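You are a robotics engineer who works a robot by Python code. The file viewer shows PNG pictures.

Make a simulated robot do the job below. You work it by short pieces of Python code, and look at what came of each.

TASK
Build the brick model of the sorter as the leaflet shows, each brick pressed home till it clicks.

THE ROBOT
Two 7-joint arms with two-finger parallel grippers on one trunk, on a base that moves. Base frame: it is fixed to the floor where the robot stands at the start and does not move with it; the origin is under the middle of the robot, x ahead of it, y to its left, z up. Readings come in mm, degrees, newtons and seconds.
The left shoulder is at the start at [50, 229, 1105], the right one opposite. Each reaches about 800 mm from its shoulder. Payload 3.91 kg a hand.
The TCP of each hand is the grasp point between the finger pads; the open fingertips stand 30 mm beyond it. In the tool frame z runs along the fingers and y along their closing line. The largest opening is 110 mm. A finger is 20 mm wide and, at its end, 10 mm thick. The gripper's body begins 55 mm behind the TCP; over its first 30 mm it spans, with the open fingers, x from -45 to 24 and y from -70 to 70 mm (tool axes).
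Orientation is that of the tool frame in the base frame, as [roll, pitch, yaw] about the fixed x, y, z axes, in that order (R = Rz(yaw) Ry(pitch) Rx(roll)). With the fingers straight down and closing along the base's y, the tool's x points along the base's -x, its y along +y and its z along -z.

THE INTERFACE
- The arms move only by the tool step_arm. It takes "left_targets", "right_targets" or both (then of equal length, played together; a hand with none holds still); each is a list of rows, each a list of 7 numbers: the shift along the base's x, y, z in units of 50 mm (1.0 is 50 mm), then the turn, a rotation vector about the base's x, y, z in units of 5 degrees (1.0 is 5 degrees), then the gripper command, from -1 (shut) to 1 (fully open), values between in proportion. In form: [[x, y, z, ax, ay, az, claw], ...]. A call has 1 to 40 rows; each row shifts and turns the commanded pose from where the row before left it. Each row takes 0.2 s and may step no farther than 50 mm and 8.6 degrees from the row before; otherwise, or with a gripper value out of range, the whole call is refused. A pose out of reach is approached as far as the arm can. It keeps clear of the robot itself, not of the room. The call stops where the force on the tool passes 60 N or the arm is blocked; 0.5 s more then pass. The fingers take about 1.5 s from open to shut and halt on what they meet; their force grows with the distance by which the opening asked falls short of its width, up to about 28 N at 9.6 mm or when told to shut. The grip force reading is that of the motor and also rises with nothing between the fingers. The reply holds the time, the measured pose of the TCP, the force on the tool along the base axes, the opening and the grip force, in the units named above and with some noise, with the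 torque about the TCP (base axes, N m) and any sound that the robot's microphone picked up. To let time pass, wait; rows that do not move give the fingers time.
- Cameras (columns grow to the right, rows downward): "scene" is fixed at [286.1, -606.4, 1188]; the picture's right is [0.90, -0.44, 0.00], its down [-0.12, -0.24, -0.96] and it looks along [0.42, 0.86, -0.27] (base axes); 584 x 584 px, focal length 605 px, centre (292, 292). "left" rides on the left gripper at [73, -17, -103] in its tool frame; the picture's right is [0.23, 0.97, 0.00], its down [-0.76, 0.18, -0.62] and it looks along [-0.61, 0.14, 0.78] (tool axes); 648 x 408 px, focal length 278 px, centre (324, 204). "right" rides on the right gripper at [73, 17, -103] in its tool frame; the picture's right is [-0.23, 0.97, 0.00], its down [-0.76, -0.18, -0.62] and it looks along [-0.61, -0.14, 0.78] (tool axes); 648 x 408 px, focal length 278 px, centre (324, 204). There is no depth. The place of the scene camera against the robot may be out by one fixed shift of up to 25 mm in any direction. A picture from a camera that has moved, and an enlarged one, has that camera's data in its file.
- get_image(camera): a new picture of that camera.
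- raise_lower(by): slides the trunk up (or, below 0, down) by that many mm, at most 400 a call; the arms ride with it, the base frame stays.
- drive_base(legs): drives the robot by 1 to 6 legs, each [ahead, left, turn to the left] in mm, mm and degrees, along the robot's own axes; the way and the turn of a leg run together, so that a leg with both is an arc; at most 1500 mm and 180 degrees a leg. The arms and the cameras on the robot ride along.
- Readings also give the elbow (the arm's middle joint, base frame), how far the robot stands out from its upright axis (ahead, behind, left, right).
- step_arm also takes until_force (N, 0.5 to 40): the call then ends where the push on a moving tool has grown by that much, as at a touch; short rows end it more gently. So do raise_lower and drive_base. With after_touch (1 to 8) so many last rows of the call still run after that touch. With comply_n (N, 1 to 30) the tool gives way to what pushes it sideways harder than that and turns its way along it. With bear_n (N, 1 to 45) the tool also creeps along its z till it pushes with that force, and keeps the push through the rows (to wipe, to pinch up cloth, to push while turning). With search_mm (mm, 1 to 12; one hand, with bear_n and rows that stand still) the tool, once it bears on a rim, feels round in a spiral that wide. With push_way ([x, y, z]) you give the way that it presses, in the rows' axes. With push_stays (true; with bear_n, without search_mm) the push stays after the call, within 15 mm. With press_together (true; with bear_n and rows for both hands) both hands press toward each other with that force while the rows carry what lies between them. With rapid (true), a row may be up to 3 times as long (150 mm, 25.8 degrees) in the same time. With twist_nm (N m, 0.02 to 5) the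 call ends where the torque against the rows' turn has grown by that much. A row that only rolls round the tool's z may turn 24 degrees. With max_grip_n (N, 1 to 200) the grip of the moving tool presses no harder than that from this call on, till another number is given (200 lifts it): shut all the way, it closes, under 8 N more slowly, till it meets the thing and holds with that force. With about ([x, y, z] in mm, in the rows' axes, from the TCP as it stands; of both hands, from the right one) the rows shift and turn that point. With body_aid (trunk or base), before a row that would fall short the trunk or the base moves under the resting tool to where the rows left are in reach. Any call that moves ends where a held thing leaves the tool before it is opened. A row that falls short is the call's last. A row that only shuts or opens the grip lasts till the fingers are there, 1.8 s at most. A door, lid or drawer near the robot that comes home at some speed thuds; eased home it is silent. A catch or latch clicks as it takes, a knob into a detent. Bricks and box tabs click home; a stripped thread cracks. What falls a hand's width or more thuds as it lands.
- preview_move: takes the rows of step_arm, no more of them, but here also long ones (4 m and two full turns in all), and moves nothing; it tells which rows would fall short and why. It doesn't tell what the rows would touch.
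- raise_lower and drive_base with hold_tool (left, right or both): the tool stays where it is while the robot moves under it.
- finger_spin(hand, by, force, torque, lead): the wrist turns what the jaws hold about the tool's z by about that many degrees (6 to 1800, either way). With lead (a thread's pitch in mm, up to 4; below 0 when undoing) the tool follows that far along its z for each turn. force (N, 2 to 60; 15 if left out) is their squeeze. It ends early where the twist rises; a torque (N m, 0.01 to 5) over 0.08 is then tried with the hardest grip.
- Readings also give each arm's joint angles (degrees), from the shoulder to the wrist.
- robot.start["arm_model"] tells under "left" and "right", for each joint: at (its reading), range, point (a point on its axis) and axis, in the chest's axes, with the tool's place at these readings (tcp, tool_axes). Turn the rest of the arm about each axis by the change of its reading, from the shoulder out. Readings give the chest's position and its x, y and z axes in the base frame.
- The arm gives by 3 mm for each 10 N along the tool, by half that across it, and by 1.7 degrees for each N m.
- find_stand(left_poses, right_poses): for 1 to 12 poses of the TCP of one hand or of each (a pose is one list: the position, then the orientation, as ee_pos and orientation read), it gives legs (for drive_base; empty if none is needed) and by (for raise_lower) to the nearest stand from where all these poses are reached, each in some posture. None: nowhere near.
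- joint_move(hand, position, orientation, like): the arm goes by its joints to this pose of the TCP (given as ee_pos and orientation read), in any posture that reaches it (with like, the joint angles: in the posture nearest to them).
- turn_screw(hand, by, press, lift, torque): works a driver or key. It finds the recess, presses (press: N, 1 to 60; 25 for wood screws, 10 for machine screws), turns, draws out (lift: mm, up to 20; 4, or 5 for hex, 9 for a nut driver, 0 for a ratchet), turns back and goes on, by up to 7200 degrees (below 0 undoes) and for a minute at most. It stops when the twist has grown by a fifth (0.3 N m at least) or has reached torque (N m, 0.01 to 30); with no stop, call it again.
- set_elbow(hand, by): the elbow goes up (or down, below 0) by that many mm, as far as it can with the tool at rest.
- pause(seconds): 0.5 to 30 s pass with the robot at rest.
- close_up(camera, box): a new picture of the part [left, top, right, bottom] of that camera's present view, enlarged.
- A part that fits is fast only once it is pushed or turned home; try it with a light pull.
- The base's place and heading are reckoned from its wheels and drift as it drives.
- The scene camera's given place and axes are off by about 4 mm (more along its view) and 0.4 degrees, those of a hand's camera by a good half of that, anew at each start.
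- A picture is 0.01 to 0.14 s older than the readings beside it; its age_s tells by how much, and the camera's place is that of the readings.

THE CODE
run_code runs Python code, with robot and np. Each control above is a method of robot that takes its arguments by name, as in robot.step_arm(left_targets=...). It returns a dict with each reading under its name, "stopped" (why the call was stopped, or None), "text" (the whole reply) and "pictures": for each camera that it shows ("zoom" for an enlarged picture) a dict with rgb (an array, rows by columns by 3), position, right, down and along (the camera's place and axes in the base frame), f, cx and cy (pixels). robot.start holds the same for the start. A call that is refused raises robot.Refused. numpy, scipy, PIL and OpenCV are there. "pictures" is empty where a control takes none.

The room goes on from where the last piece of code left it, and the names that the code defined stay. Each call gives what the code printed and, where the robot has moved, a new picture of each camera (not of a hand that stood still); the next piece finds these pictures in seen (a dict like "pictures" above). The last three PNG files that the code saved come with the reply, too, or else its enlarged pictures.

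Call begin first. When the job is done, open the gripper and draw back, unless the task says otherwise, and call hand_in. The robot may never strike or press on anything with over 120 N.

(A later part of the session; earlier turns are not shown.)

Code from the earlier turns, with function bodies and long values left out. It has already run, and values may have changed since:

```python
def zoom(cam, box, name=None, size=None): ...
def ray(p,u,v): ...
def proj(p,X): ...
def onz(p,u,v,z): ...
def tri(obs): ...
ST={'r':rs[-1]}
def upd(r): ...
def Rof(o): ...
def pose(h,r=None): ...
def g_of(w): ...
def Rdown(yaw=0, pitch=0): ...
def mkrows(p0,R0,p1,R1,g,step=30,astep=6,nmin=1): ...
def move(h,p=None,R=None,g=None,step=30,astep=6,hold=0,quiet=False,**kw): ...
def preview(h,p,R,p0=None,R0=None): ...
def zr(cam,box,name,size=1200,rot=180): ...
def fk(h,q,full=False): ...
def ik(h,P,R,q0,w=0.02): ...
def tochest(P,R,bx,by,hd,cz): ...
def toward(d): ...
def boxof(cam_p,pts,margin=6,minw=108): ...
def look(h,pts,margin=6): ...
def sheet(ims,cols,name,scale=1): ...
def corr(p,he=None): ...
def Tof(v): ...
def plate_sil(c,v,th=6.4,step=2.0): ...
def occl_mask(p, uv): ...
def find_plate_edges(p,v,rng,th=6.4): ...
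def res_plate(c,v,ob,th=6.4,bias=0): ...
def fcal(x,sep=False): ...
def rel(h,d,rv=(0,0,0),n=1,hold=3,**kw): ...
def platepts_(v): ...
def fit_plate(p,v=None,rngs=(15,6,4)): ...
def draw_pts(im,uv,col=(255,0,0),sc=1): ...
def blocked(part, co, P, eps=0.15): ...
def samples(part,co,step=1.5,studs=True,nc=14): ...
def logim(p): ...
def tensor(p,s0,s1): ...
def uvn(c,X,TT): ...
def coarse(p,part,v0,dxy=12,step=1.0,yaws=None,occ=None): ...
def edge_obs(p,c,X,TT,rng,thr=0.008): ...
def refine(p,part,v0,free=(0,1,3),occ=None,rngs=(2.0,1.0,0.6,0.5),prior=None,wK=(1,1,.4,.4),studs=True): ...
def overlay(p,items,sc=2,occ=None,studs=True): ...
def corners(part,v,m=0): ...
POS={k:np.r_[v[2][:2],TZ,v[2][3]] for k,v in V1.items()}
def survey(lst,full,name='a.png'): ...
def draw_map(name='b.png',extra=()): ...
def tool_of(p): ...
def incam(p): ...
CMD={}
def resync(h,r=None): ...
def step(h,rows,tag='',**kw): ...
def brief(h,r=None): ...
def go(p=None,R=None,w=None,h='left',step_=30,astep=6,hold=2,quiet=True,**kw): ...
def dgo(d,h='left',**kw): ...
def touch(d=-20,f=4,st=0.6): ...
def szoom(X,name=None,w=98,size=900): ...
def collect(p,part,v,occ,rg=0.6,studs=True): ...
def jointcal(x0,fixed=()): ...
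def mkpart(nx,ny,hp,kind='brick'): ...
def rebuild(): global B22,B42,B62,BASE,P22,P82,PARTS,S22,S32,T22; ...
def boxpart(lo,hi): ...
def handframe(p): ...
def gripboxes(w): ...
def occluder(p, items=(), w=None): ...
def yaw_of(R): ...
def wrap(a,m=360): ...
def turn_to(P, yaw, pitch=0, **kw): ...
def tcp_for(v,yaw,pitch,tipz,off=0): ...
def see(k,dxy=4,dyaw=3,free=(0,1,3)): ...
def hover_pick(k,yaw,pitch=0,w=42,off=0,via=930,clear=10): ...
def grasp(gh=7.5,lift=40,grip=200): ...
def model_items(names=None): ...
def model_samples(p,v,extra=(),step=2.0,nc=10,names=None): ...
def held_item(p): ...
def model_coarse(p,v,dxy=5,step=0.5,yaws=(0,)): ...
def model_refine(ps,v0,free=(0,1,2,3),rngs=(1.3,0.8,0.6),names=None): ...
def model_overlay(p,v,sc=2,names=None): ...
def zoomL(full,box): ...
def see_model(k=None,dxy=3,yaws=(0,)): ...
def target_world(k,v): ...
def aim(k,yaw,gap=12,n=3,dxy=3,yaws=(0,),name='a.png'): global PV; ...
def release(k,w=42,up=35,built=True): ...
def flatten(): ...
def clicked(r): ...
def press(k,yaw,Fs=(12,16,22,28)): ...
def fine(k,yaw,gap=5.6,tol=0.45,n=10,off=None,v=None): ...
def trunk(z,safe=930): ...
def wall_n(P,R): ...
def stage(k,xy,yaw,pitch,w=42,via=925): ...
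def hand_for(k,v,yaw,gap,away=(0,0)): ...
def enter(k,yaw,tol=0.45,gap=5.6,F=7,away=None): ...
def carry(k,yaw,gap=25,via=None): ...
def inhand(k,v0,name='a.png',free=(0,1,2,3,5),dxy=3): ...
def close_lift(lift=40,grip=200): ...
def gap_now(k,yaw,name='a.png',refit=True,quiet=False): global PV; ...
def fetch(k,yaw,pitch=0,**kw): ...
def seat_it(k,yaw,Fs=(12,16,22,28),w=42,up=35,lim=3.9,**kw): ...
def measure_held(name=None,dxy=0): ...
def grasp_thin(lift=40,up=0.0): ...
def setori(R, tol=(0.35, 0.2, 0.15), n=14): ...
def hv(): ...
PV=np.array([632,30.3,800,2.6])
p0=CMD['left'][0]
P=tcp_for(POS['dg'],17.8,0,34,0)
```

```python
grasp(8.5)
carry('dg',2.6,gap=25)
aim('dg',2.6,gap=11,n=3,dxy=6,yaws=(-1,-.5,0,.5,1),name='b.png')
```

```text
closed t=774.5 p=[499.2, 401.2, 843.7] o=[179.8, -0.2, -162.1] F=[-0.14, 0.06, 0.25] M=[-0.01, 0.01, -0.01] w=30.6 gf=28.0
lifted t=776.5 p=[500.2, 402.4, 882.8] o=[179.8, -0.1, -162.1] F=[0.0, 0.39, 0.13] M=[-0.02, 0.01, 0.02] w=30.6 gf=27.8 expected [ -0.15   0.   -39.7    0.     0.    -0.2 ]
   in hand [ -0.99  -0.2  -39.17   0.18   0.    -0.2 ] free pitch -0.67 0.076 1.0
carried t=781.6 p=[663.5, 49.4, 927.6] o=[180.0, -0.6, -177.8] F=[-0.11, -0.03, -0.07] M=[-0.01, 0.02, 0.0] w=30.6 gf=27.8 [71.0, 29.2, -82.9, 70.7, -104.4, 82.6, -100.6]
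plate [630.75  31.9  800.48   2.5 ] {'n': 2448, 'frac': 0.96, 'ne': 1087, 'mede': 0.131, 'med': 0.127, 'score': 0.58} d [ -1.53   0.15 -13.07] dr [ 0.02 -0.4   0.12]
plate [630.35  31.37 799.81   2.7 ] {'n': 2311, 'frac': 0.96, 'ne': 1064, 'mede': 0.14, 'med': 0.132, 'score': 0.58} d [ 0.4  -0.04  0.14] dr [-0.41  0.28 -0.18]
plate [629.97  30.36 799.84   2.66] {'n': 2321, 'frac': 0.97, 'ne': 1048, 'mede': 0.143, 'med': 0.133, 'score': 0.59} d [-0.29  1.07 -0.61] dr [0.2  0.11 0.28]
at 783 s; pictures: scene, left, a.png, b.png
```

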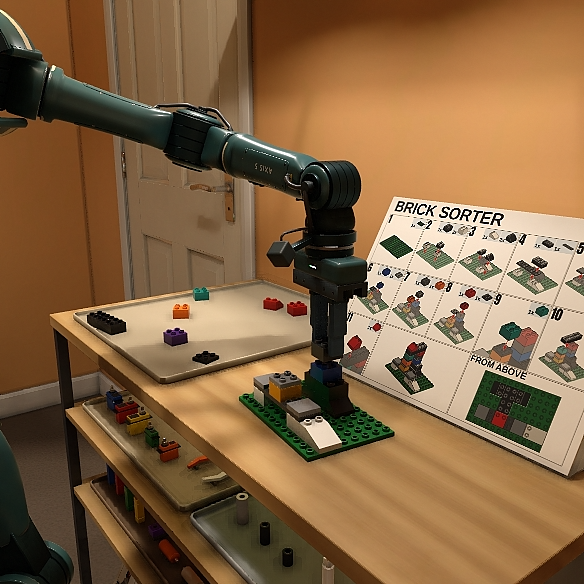

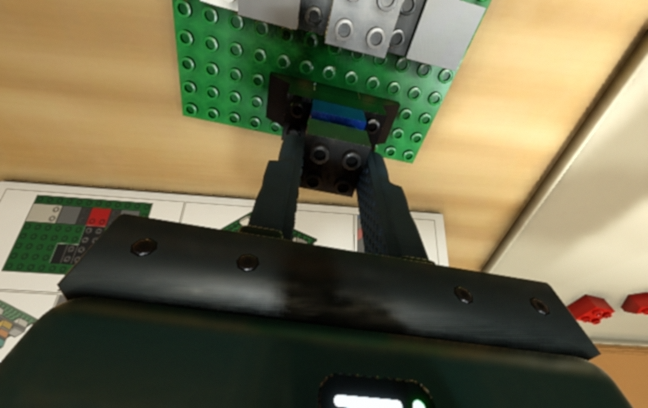

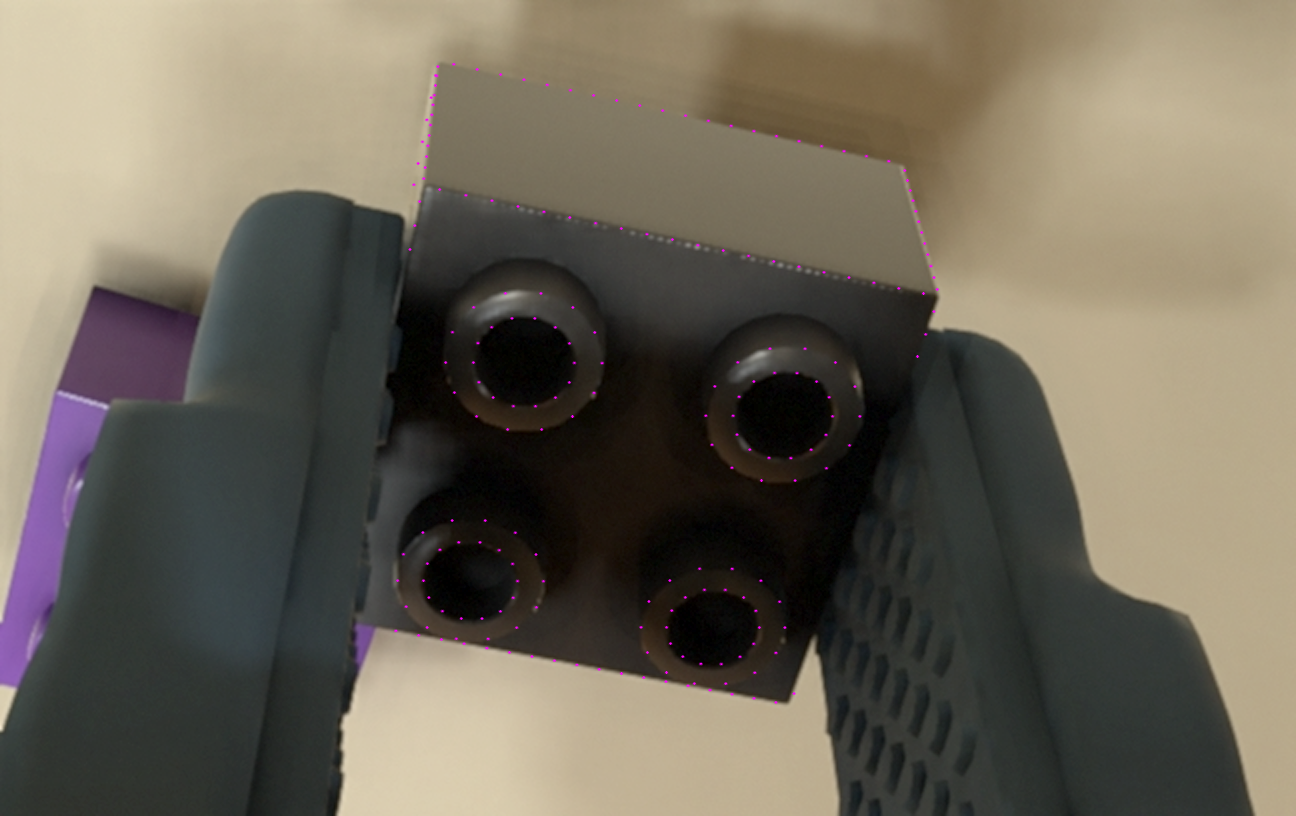

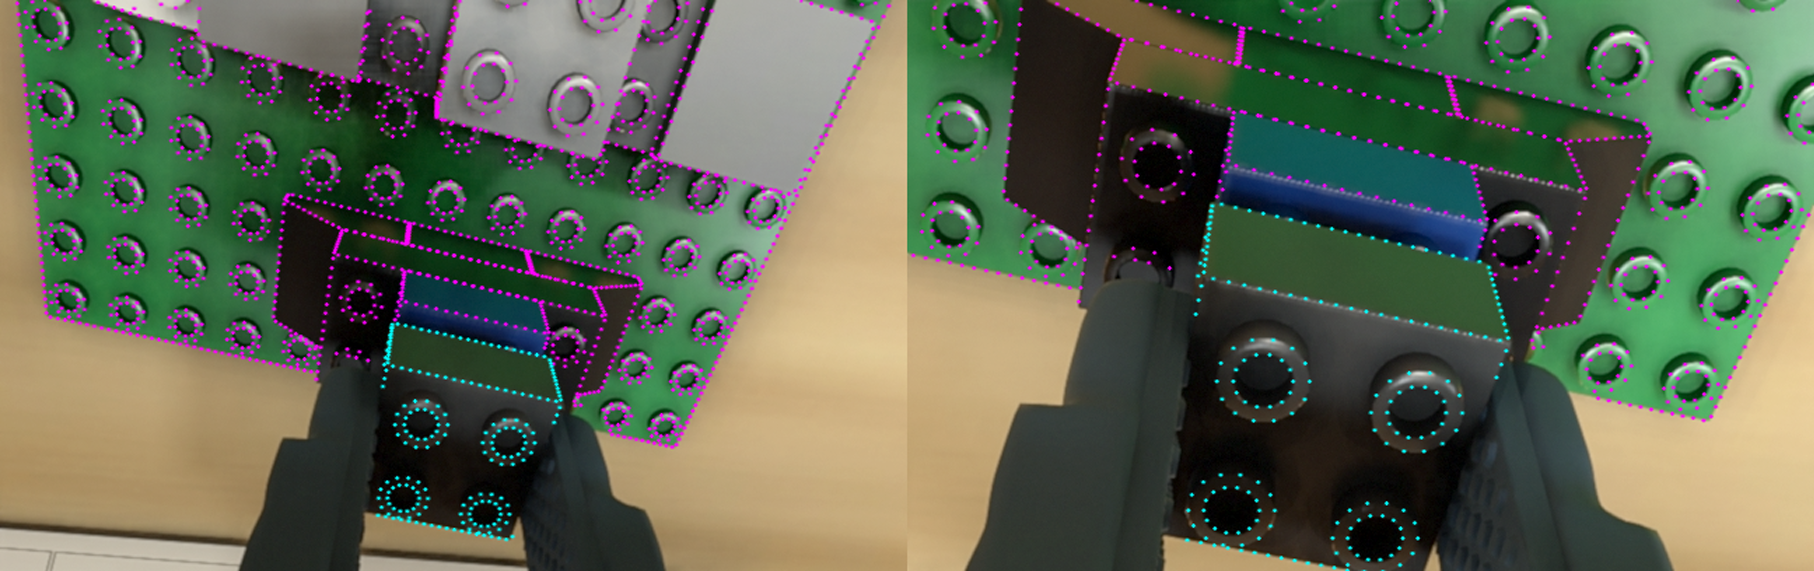

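```python
seat_it('dg',2.6)
```

```text
in hand [ -1.12  -0.24 -38.95   0.29   0.    -0.2 ] free pitch -0.26 0.066 0.99
   off seat [0.1  0.56 7.42] dr [-0.18 -0.03 -0.23] plate [631.22  31.37 801.02   2.6 ] 0.146 0.56
   off seat [0.23 0.67 4.6 ] dr [-0.21 -0.11 -0.24] plate [630.11  31.89 799.44   2.63] 0.142 0.58
   off seat [-0.32 -0.38  5.58] dr [-0.12 -0.05 -0.22] plate [629.66  30.97 800.72   2.57] 0.152 0.56
entered t=788.2 p=[662.6, 48.7, 904.9] o=[-179.9, -0.1, -177.7] F=[-0.49, 1.43, 5.7] M=[0.07, 0.02, 0.01] w=30.6 gf=27.9
   in hand [ -1.86  -0.59 -37.55   1.25   0.    -0.2 ] free pitch 1.47 0.142 0.96
   off seat [ 0.08 -0.1   2.87] dr [ 0.04 -0.07 -0.03] plate [629.16  30.87 799.81   2.51] 0.186 0.58
press 12 t=790.2 p=[663.8, 48.6, 902.9] o=[-179.7, 0.2, -177.7] F=[-0.34, 2.09, 9.8] M=[0.09, 0.07, 0.05] w=30.6 gf=28.3
   in hand [ -1.08  -0.21 -39.     0.38   0.    -0.2 ] free pitch -0.66 0.077 1.0
   off seat [-0.05  0.06  0.15] dr [-0.19 -0.37 -0.04] plate [631.34  30.76 800.92   2.56] 0.147 0.53
  >>  ['heard: click']
press 16 t=792.0 p=[663.9, 48.5, 902.8] o=[-179.8, 0.1, -177.7] F=[-0.38, 2.73, 15.36] M=[0.21, 0.15, 0.03] w=30.6 gf=27.9
   in hand [ -1.08  -0.21 -38.98   0.42   0.    -0.2 ] free pitch -0.7 0.086 1.0
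   off seat [-0.05  0.06  0.07] dr [-0.1  -0.3  -0.04] plate [631.36  30.78 800.84   2.55] 0.146 0.57
eased t=793.8 p=[663.3, 48.6, 902.8] o=[-179.9, -0.1, -177.7] F=[-0.01, 0.23, 3.51] M=[0.01, -0.06, -0.01] w=30.6 gf=27.7
opened t=795.0 p=[663.3, 48.7, 902.9] o=[-179.9, -0.1, -177.7] F=[-0.11, -0.01, 0.37] M=[0.0, -0.01, 0.0] w=42.6 gf=0.1
raised t=796.2 p=[662.5, 49.5, 923.4] o=[-179.8, -0.1, -177.7] F=[0.2, -0.1, 0.5] M=[0.02, 0.02, 0.0] w=42.6 gf=0.0
placed dg [629.79  29.9  799.13   2.46] {'n': 2843, 'frac': 0.96, 'ne': 1369, 'mede': 0.137, 'med': 0.129, 'score': 0.57}
at 797 s; pictures: scene, left, a.png, b.png
```

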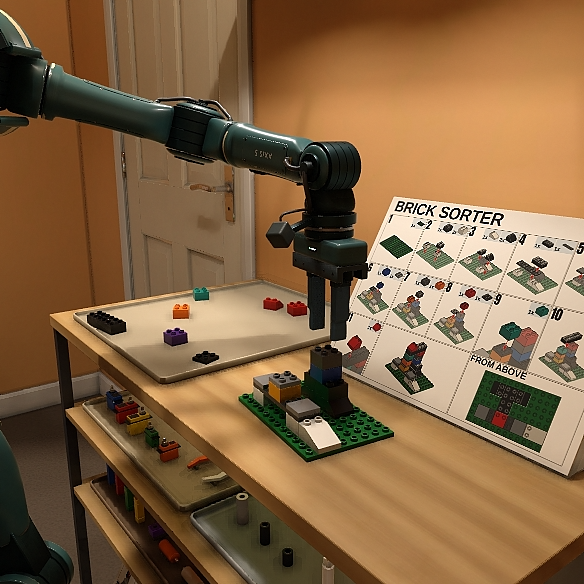

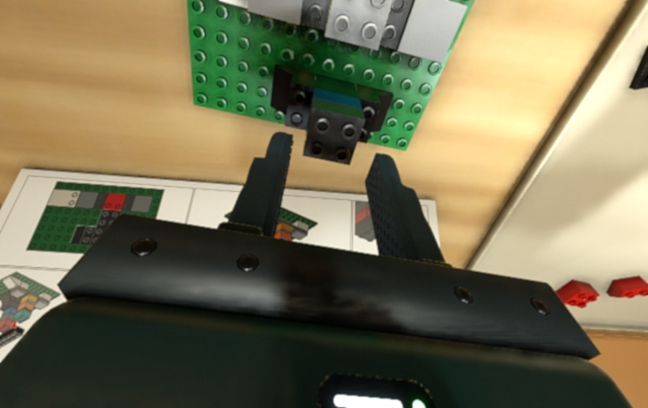

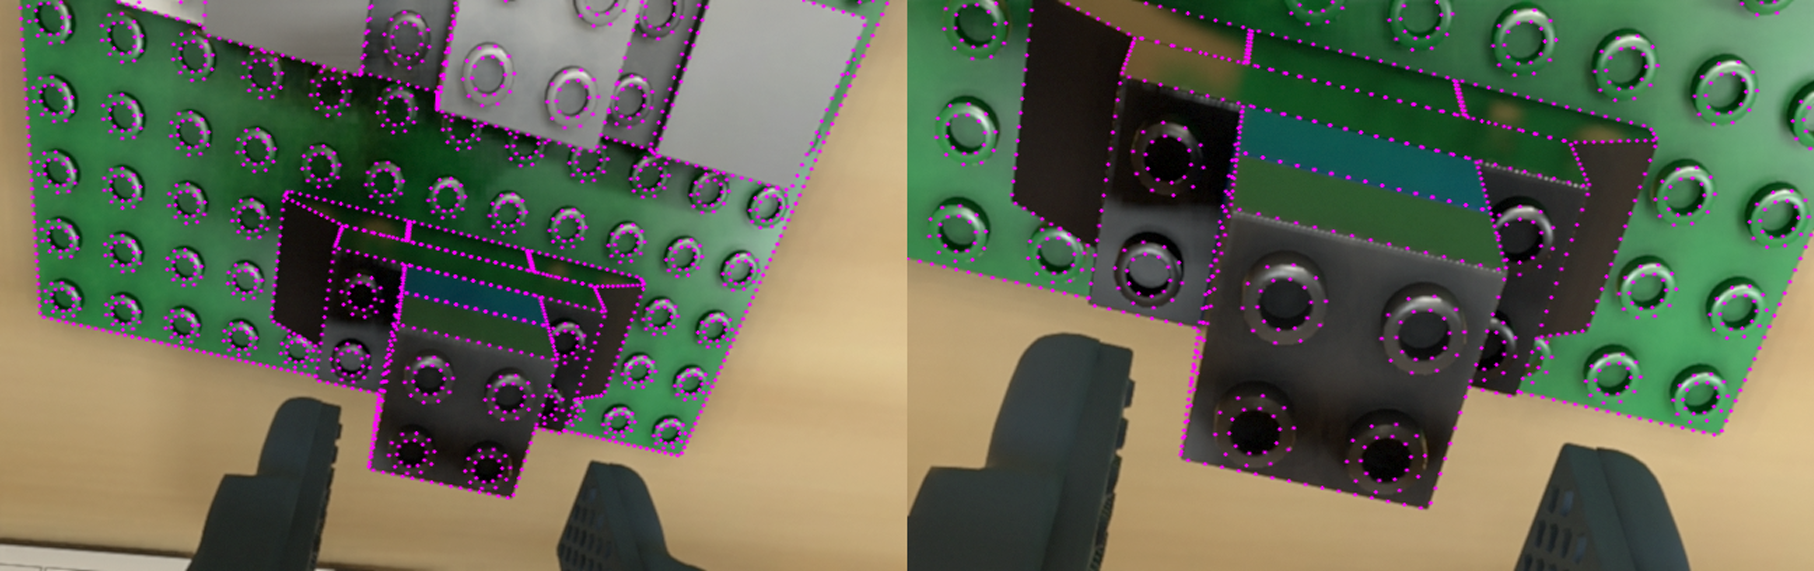

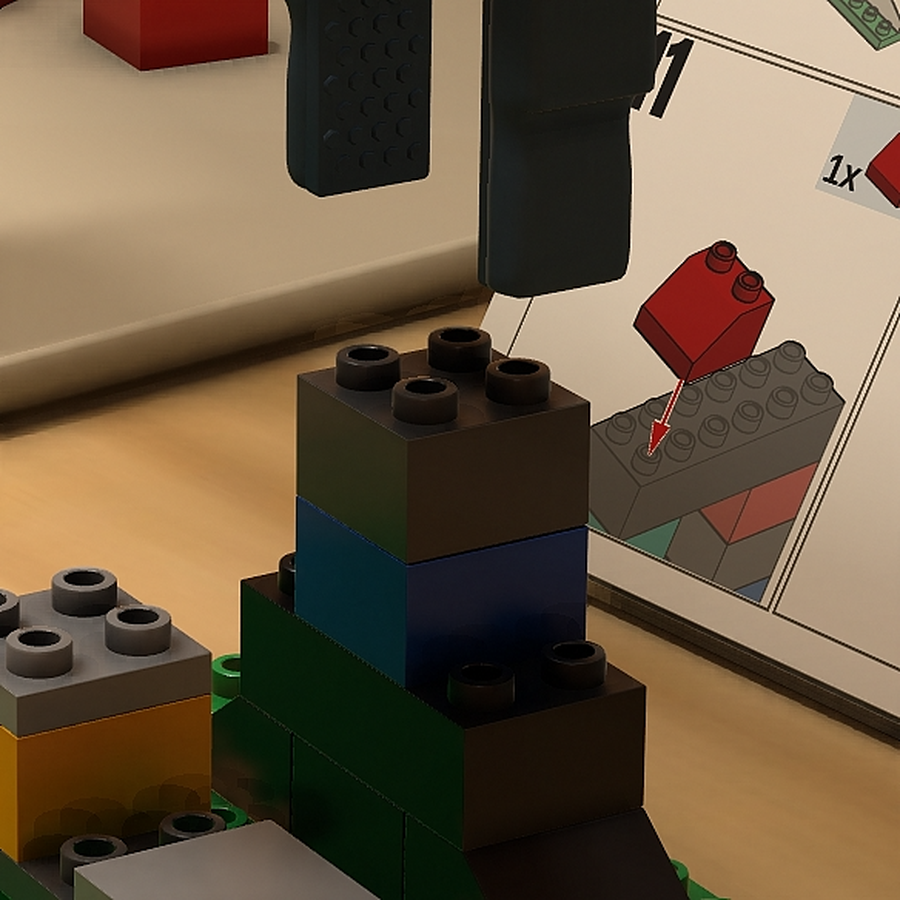

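```python
fetch('org',68.4)
```

```text
org seen [606.58 536.56 804.    68.63] {'n': 268, 'frac': 1.0, 'med': 0.074, 'score': 0.73} d [ 0.76 -0.9   0.76] dyaw 0.49
org seen [603.97 534.63 804.    68.6 ] {'n': 268, 'frac': 1.0, 'med': 0.113, 'score': 0.73} d [-0.19 -0.72  1.4 ] dyaw 0.07
t=804.8 p=[605.0, 536.5, 867.6] o=[179.9, 0.0, -111.4] F=[-0.23, 0.09, -0.03] M=[-0.02, 0.01, 0.01] w=42.6 gf=0.0 [51.6, 101.9, -99.4, 104.6, -95.0, 42.6, -71.3]
at 805 s; pictures: scene, left, a.png
```

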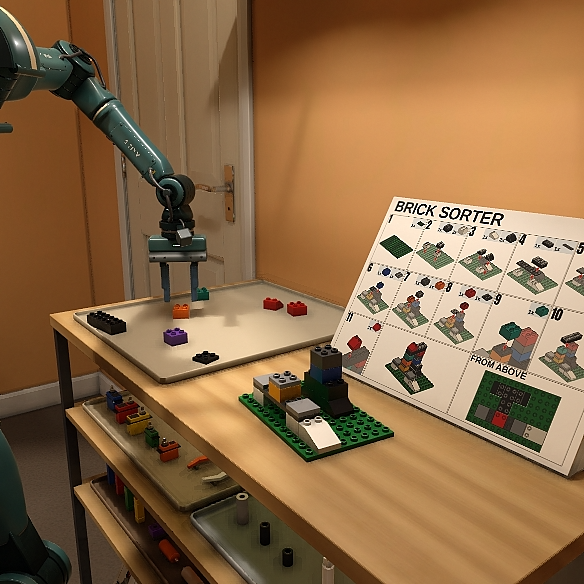

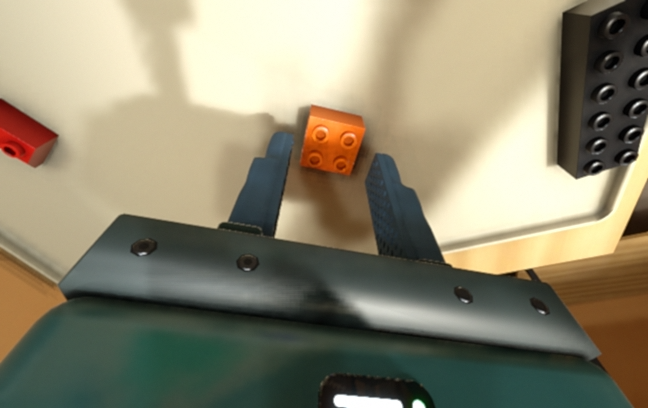

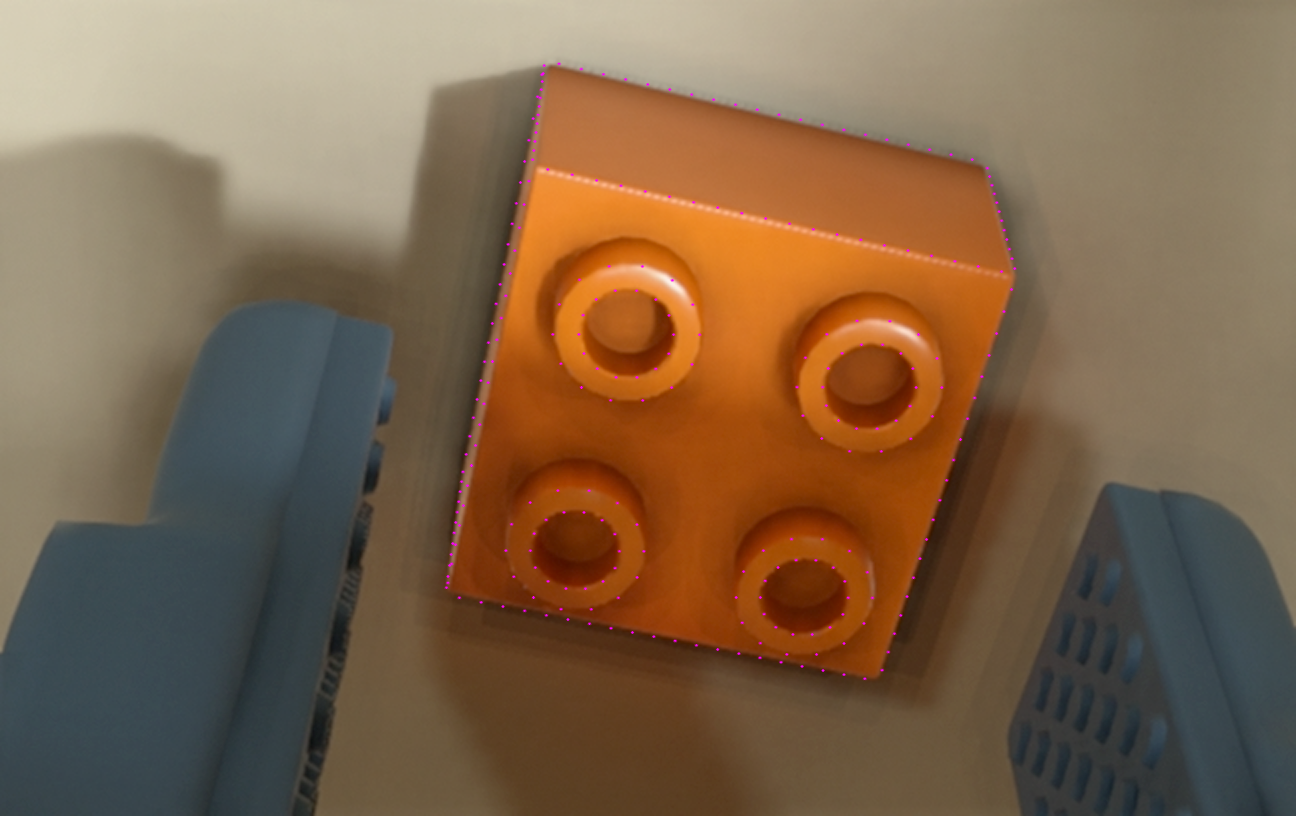

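```python
grasp(8.5)
carry('org',2.6,gap=25)
aim('org',2.6,gap=11,n=3,dxy=6,yaws=(-1,-.5,0,.5,1),name='b.png')
```

```text
closed t=808.2 p=[606.3, 537.4, 842.4] o=[-179.8, -0.1, -111.3] F=[-0.04, 0.04, 0.14] M=[-0.02, 0.01, -0.03] w=30.3 gf=27.9
lifted t=810.3 p=[604.7, 536.0, 882.6] o=[-179.8, -0.1, -111.3] F=[-0.4, -0.03, 0.16] M=[0.01, -0.01, 0.0] w=30.3 gf=28.0 expected [ -3.36   0.   -38.4    0.     0.    -0.1 ]
   in hand [ -0.57  -0.34 -38.46  -0.05   0.    -0.1 ] free pitch -0.31 0.067 0.99
carried t=816.3 p=[601.0, 44.3, 919.7] o=[-179.7, -0.5, -177.9] F=[0.15, 0.06, -0.07] M=[0.01, -0.04, 0.0] w=30.3 gf=27.6 [67.5, 30.1, -82.2, 83.7, -108.4, 84.0, -88.8]
plate [631.56  29.31 800.09   2.38] {'n': 2710, 'frac': 0.97, 'ne': 1604, 'mede': 0.091, 'med': 0.111, 'score': 0.62} d [ -2.98   2.78 -12.85] dr [ 0.32 -0.39  0.33]
plate [630.51  30.02 800.56   2.49] {'n': 2588, 'frac': 0.97, 'ne': 1569, 'mede': 0.099, 'med': 0.117, 'score': 0.62} d [-0.74 -1.31 -0.93] dr [ 0.09  0.3  -0.16]
plate [630.17  28.25 800.11   2.39] {'n': 2519, 'frac': 0.95, 'ne': 1552, 'mede': 0.097, 'med': 0.115, 'score': 0.63} d [-0.3   0.3   0.42] dr [-0.19 -0.21 -0.26]
at 818 s; pictures: scene, left, a.png, b.png
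```

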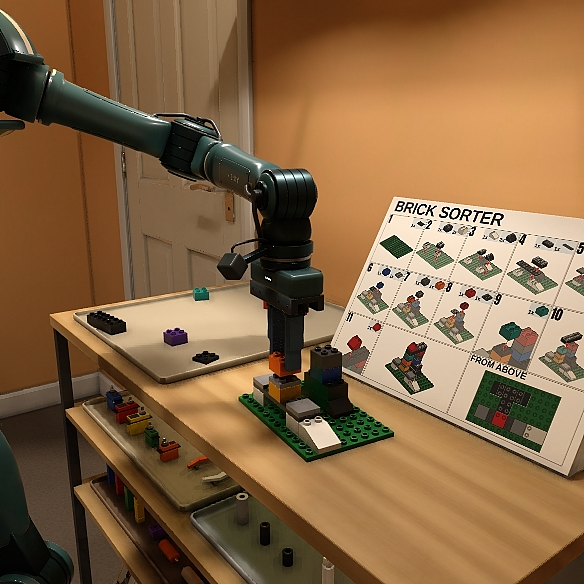

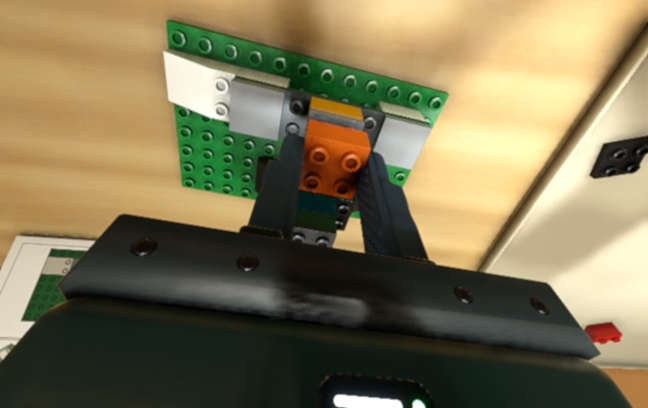

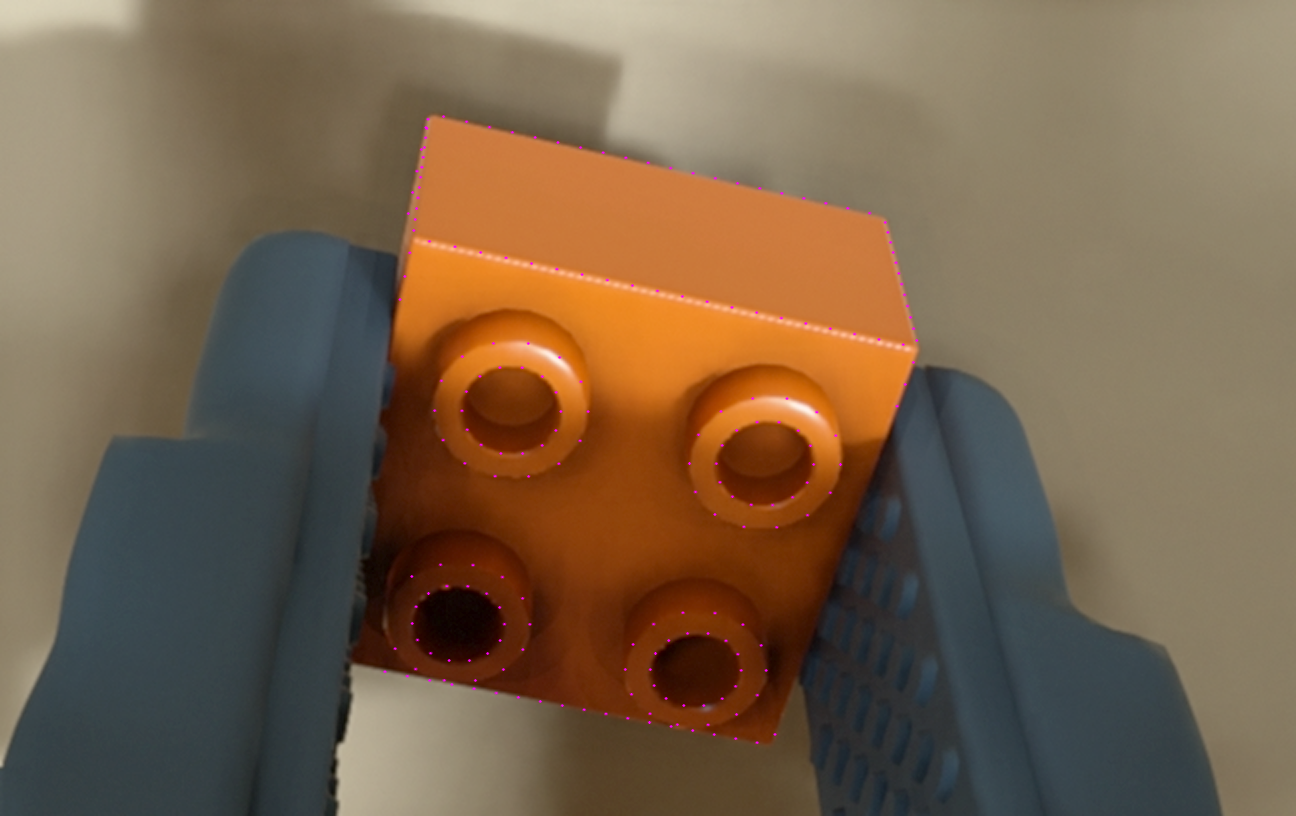

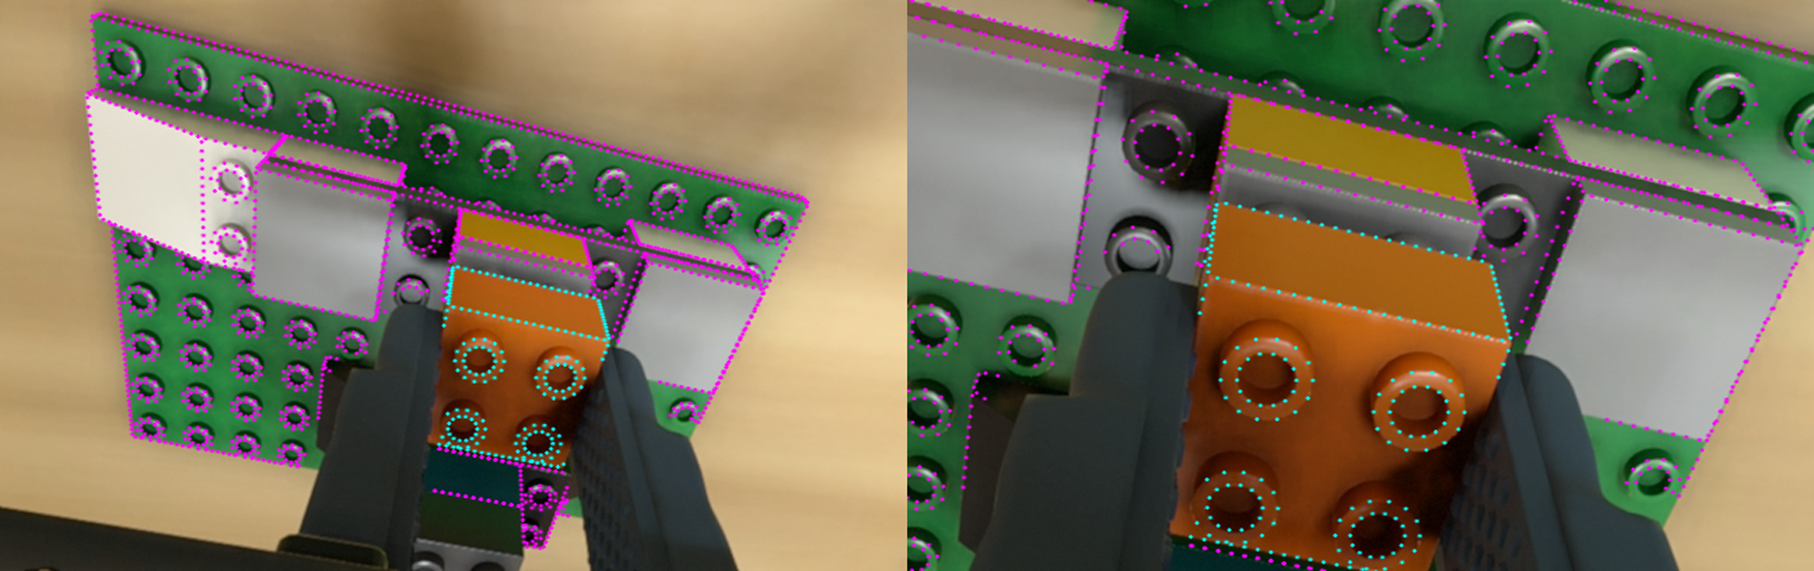

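```python
seat_it('org',2.6)
```

```text
in hand [ -0.76  -0.39 -38.08  -0.04   0.    -0.1 ] free pitch -0.37 0.057 0.99
   off seat [0.9  0.94 7.19] dr [0.27 0.23 0.25] plate [630.36  30.95 799.7    2.48] 0.094 0.63
   off seat [ 0.39 -0.01  5.09] dr [0.32 0.2  0.26] plate [630.12  31.46 800.26   2.39] 0.1 0.65
entered t=822.0 p=[598.0, 46.7, 900.3] o=[179.9, -0.4, -177.4] F=[-0.27, 1.61, 6.48] M=[-0.02, 0.1, -0.04] w=30.3 gf=28.3
   in hand [ -0.72  -0.36 -38.15  -0.07   0.    -0.1 ] free pitch -0.39 0.062 0.99
   off seat [0.52 0.1  4.16] dr [0.05 0.24 0.16] plate [630.51  30.3  799.84   2.51] 0.091 0.64
NOT SEATED
at 822 s; pictures: scene, left, a.png, b.png
```

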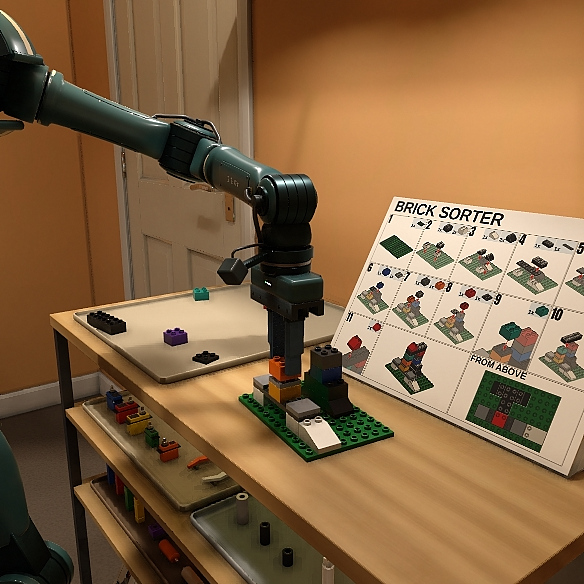

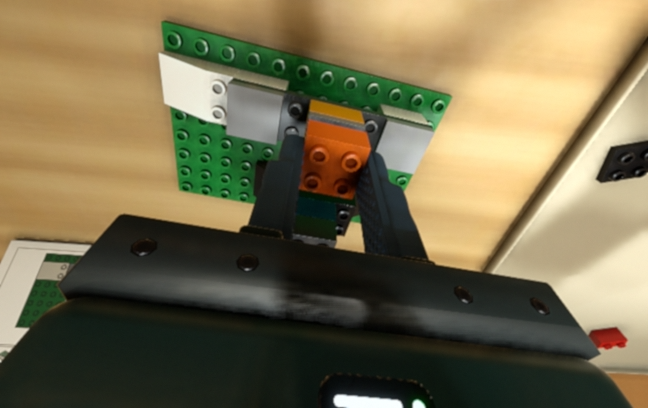

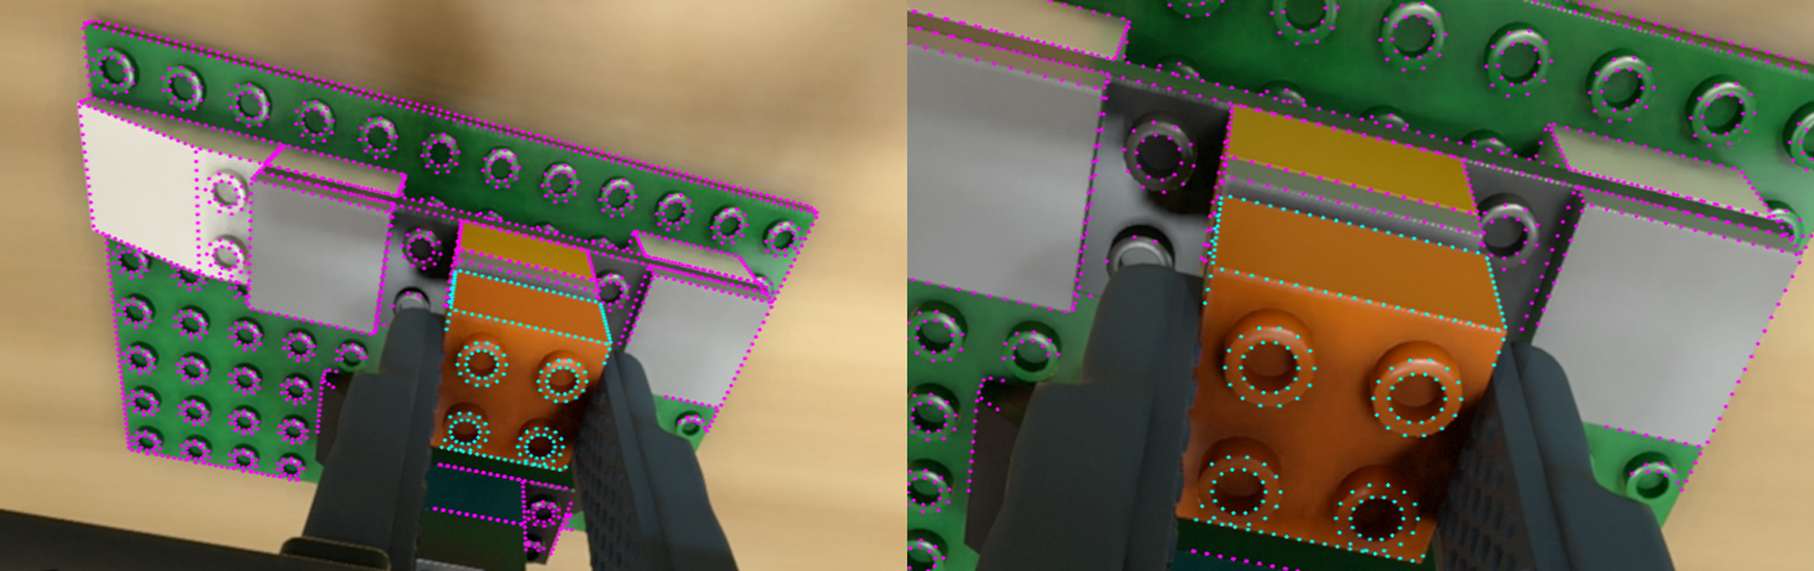

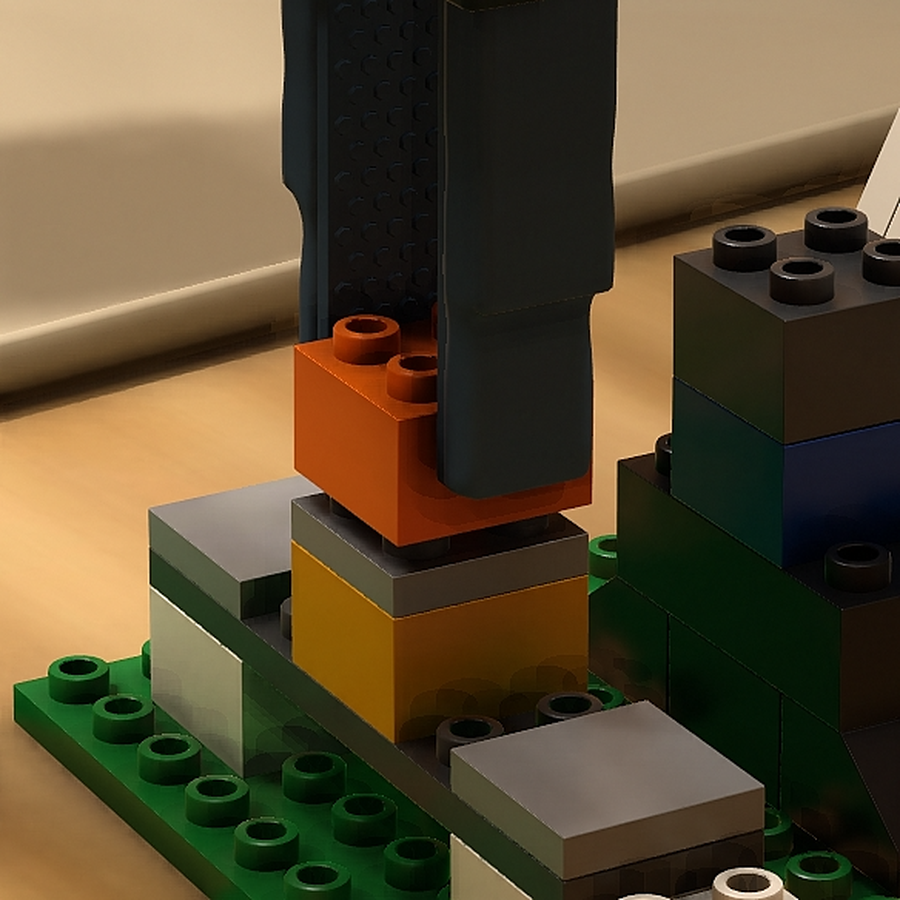

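```python
resync('left'); dgo([-0.4,0,1.5],hold=2)
off,v=fine('org',2.6,5.4,0.3)
r=step('left',[[0]*6+[-1]]*8,bear_n=7); print('entered',brief('left')); ST['click']=clicked(r)
off,v=gap_now('org',2.6)
```

```text
   off seat [0.53 0.03 4.17] dr [0.1  0.19 0.2 ] plate [630.51  30.33 799.81   2.51] 0.093 0.65
   off seat [-0.2  -0.32  3.76] dr [0.28 0.1  0.23] plate [629.84  31.64 801.09   2.43] 0.105 0.61
   off seat [-0.   -0.48  4.74] dr [0.27 0.13 0.13] plate [630.88  31.58 799.97   2.5 ] 0.096 0.64
   off seat [0.62 0.41 5.81] dr [0.22 0.12 0.11] plate [630.13  32.13 800.3    2.57] 0.095 0.64
   off seat [ 0.12 -0.52  5.86] dr [0.23 0.17 0.12] plate [630.16  31.61 799.49   2.5 ] 0.093 0.65
   off seat [ 0.13 -0.48  5.85] dr [0.24 0.17 0.12] plate [630.16  31.67 799.49   2.5 ] 0.095 0.65
   off seat [-0.04  0.1   5.85] dr [0.23 0.2  0.12] plate [629.29  30.69 800.36   2.56] 0.096 0.64
entered t=830.0 p=[598.2, 46.1, 898.5] o=[179.8, -0.2, -177.4] F=[-0.6, 1.37, 5.91] M=[0.01, -0.01, 0.02] w=30.3 gf=28.1
   in hand [ -0.68  -0.35 -38.21  -0.12   0.    -0.1 ] free pitch -0.4 0.056 1.0
   off seat [-0.17 -0.22  3.03] dr [0.21 0.09 0.04] plate [629.6   32.16 799.91   2.5 ] 0.096 0.64
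at 830 s; pictures: scene, a.png
```

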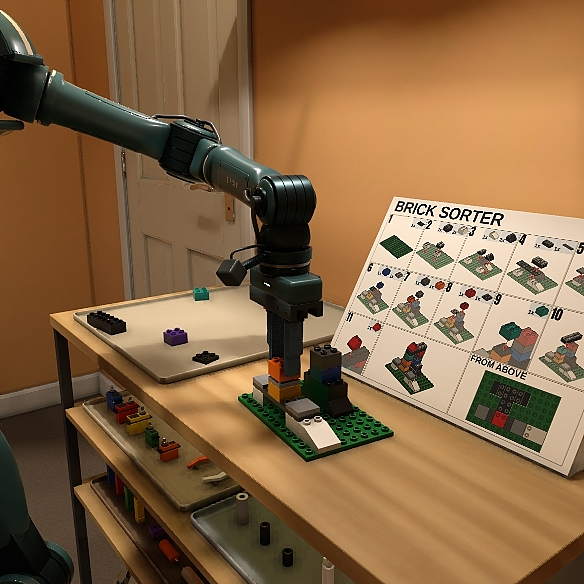

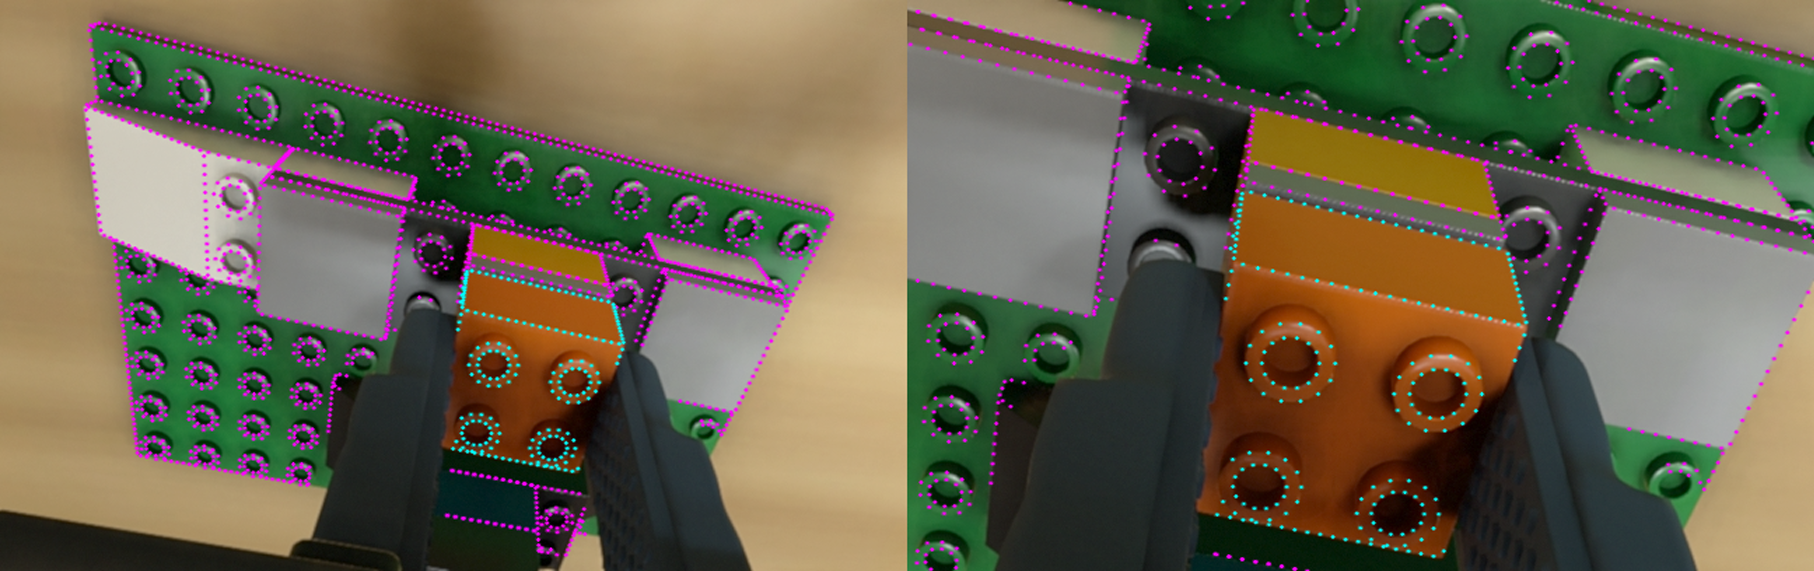

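```python
def finish(k,yaw,Fs=(12,16,22,28),w=42,up=35):
    if press(k,yaw,Fs):
        release(k,w,up); ps,v,info=see_model(k); print('placed',k,v.round(2),info); sheet([model_overlay(p,v,1) for p in ps],2,'a.png',1.4); res=True
    else: print('NOT SEATED'); res=False
    szoom(target_world(k,PV)[1]+[10,20,12],'b.png'); return res
finish('org',2.6)
```

```text
>>  ['heard: click']
press 12 t=831.8 p=[597.6, 46.8, 896.9] o=[179.9, -0.2, -177.4] F=[-0.82, 1.67, 9.64] M=[0.07, 0.02, -0.03] w=30.3 gf=28.5
   in hand [ -0.71  -0.34 -38.17  -0.11   0.    -0.1 ] free pitch -0.73 0.063 0.99
   off seat [-0.11 -0.15  0.08] dr [ 0.01  0.11 -0.01] plate [630.42  31.33 800.57   2.55] 0.091 0.64
eased t=833.6 p=[597.8, 47.2, 896.9] o=[179.9, -0.2, -177.4] F=[-0.35, -0.21, 2.99] M=[-0.03, -0.05, -0.07] w=30.3 gf=28.0
opened t=834.8 p=[598.3, 47.3, 896.0] o=[179.9, -0.2, -177.4] F=[-0.09, 0.19, 0.36] M=[-0.03, 0.03, -0.01] w=42.6 gf=0.0
raised t=836.0 p=[597.8, 46.8, 915.2] o=[179.9, -0.1, -177.3] F=[-0.5, 0.3, -0.2] M=[-0.01, 0.02, -0.02] w=42.6 gf=0.1
placed org [629.38  31.01 800.77   2.54] {'n': 3463, 'frac': 0.96, 'ne': 2264, 'mede': 0.121, 'med': 0.13, 'score': 0.61}
at 837 s; pictures: scene, left, a.png, b.png
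```

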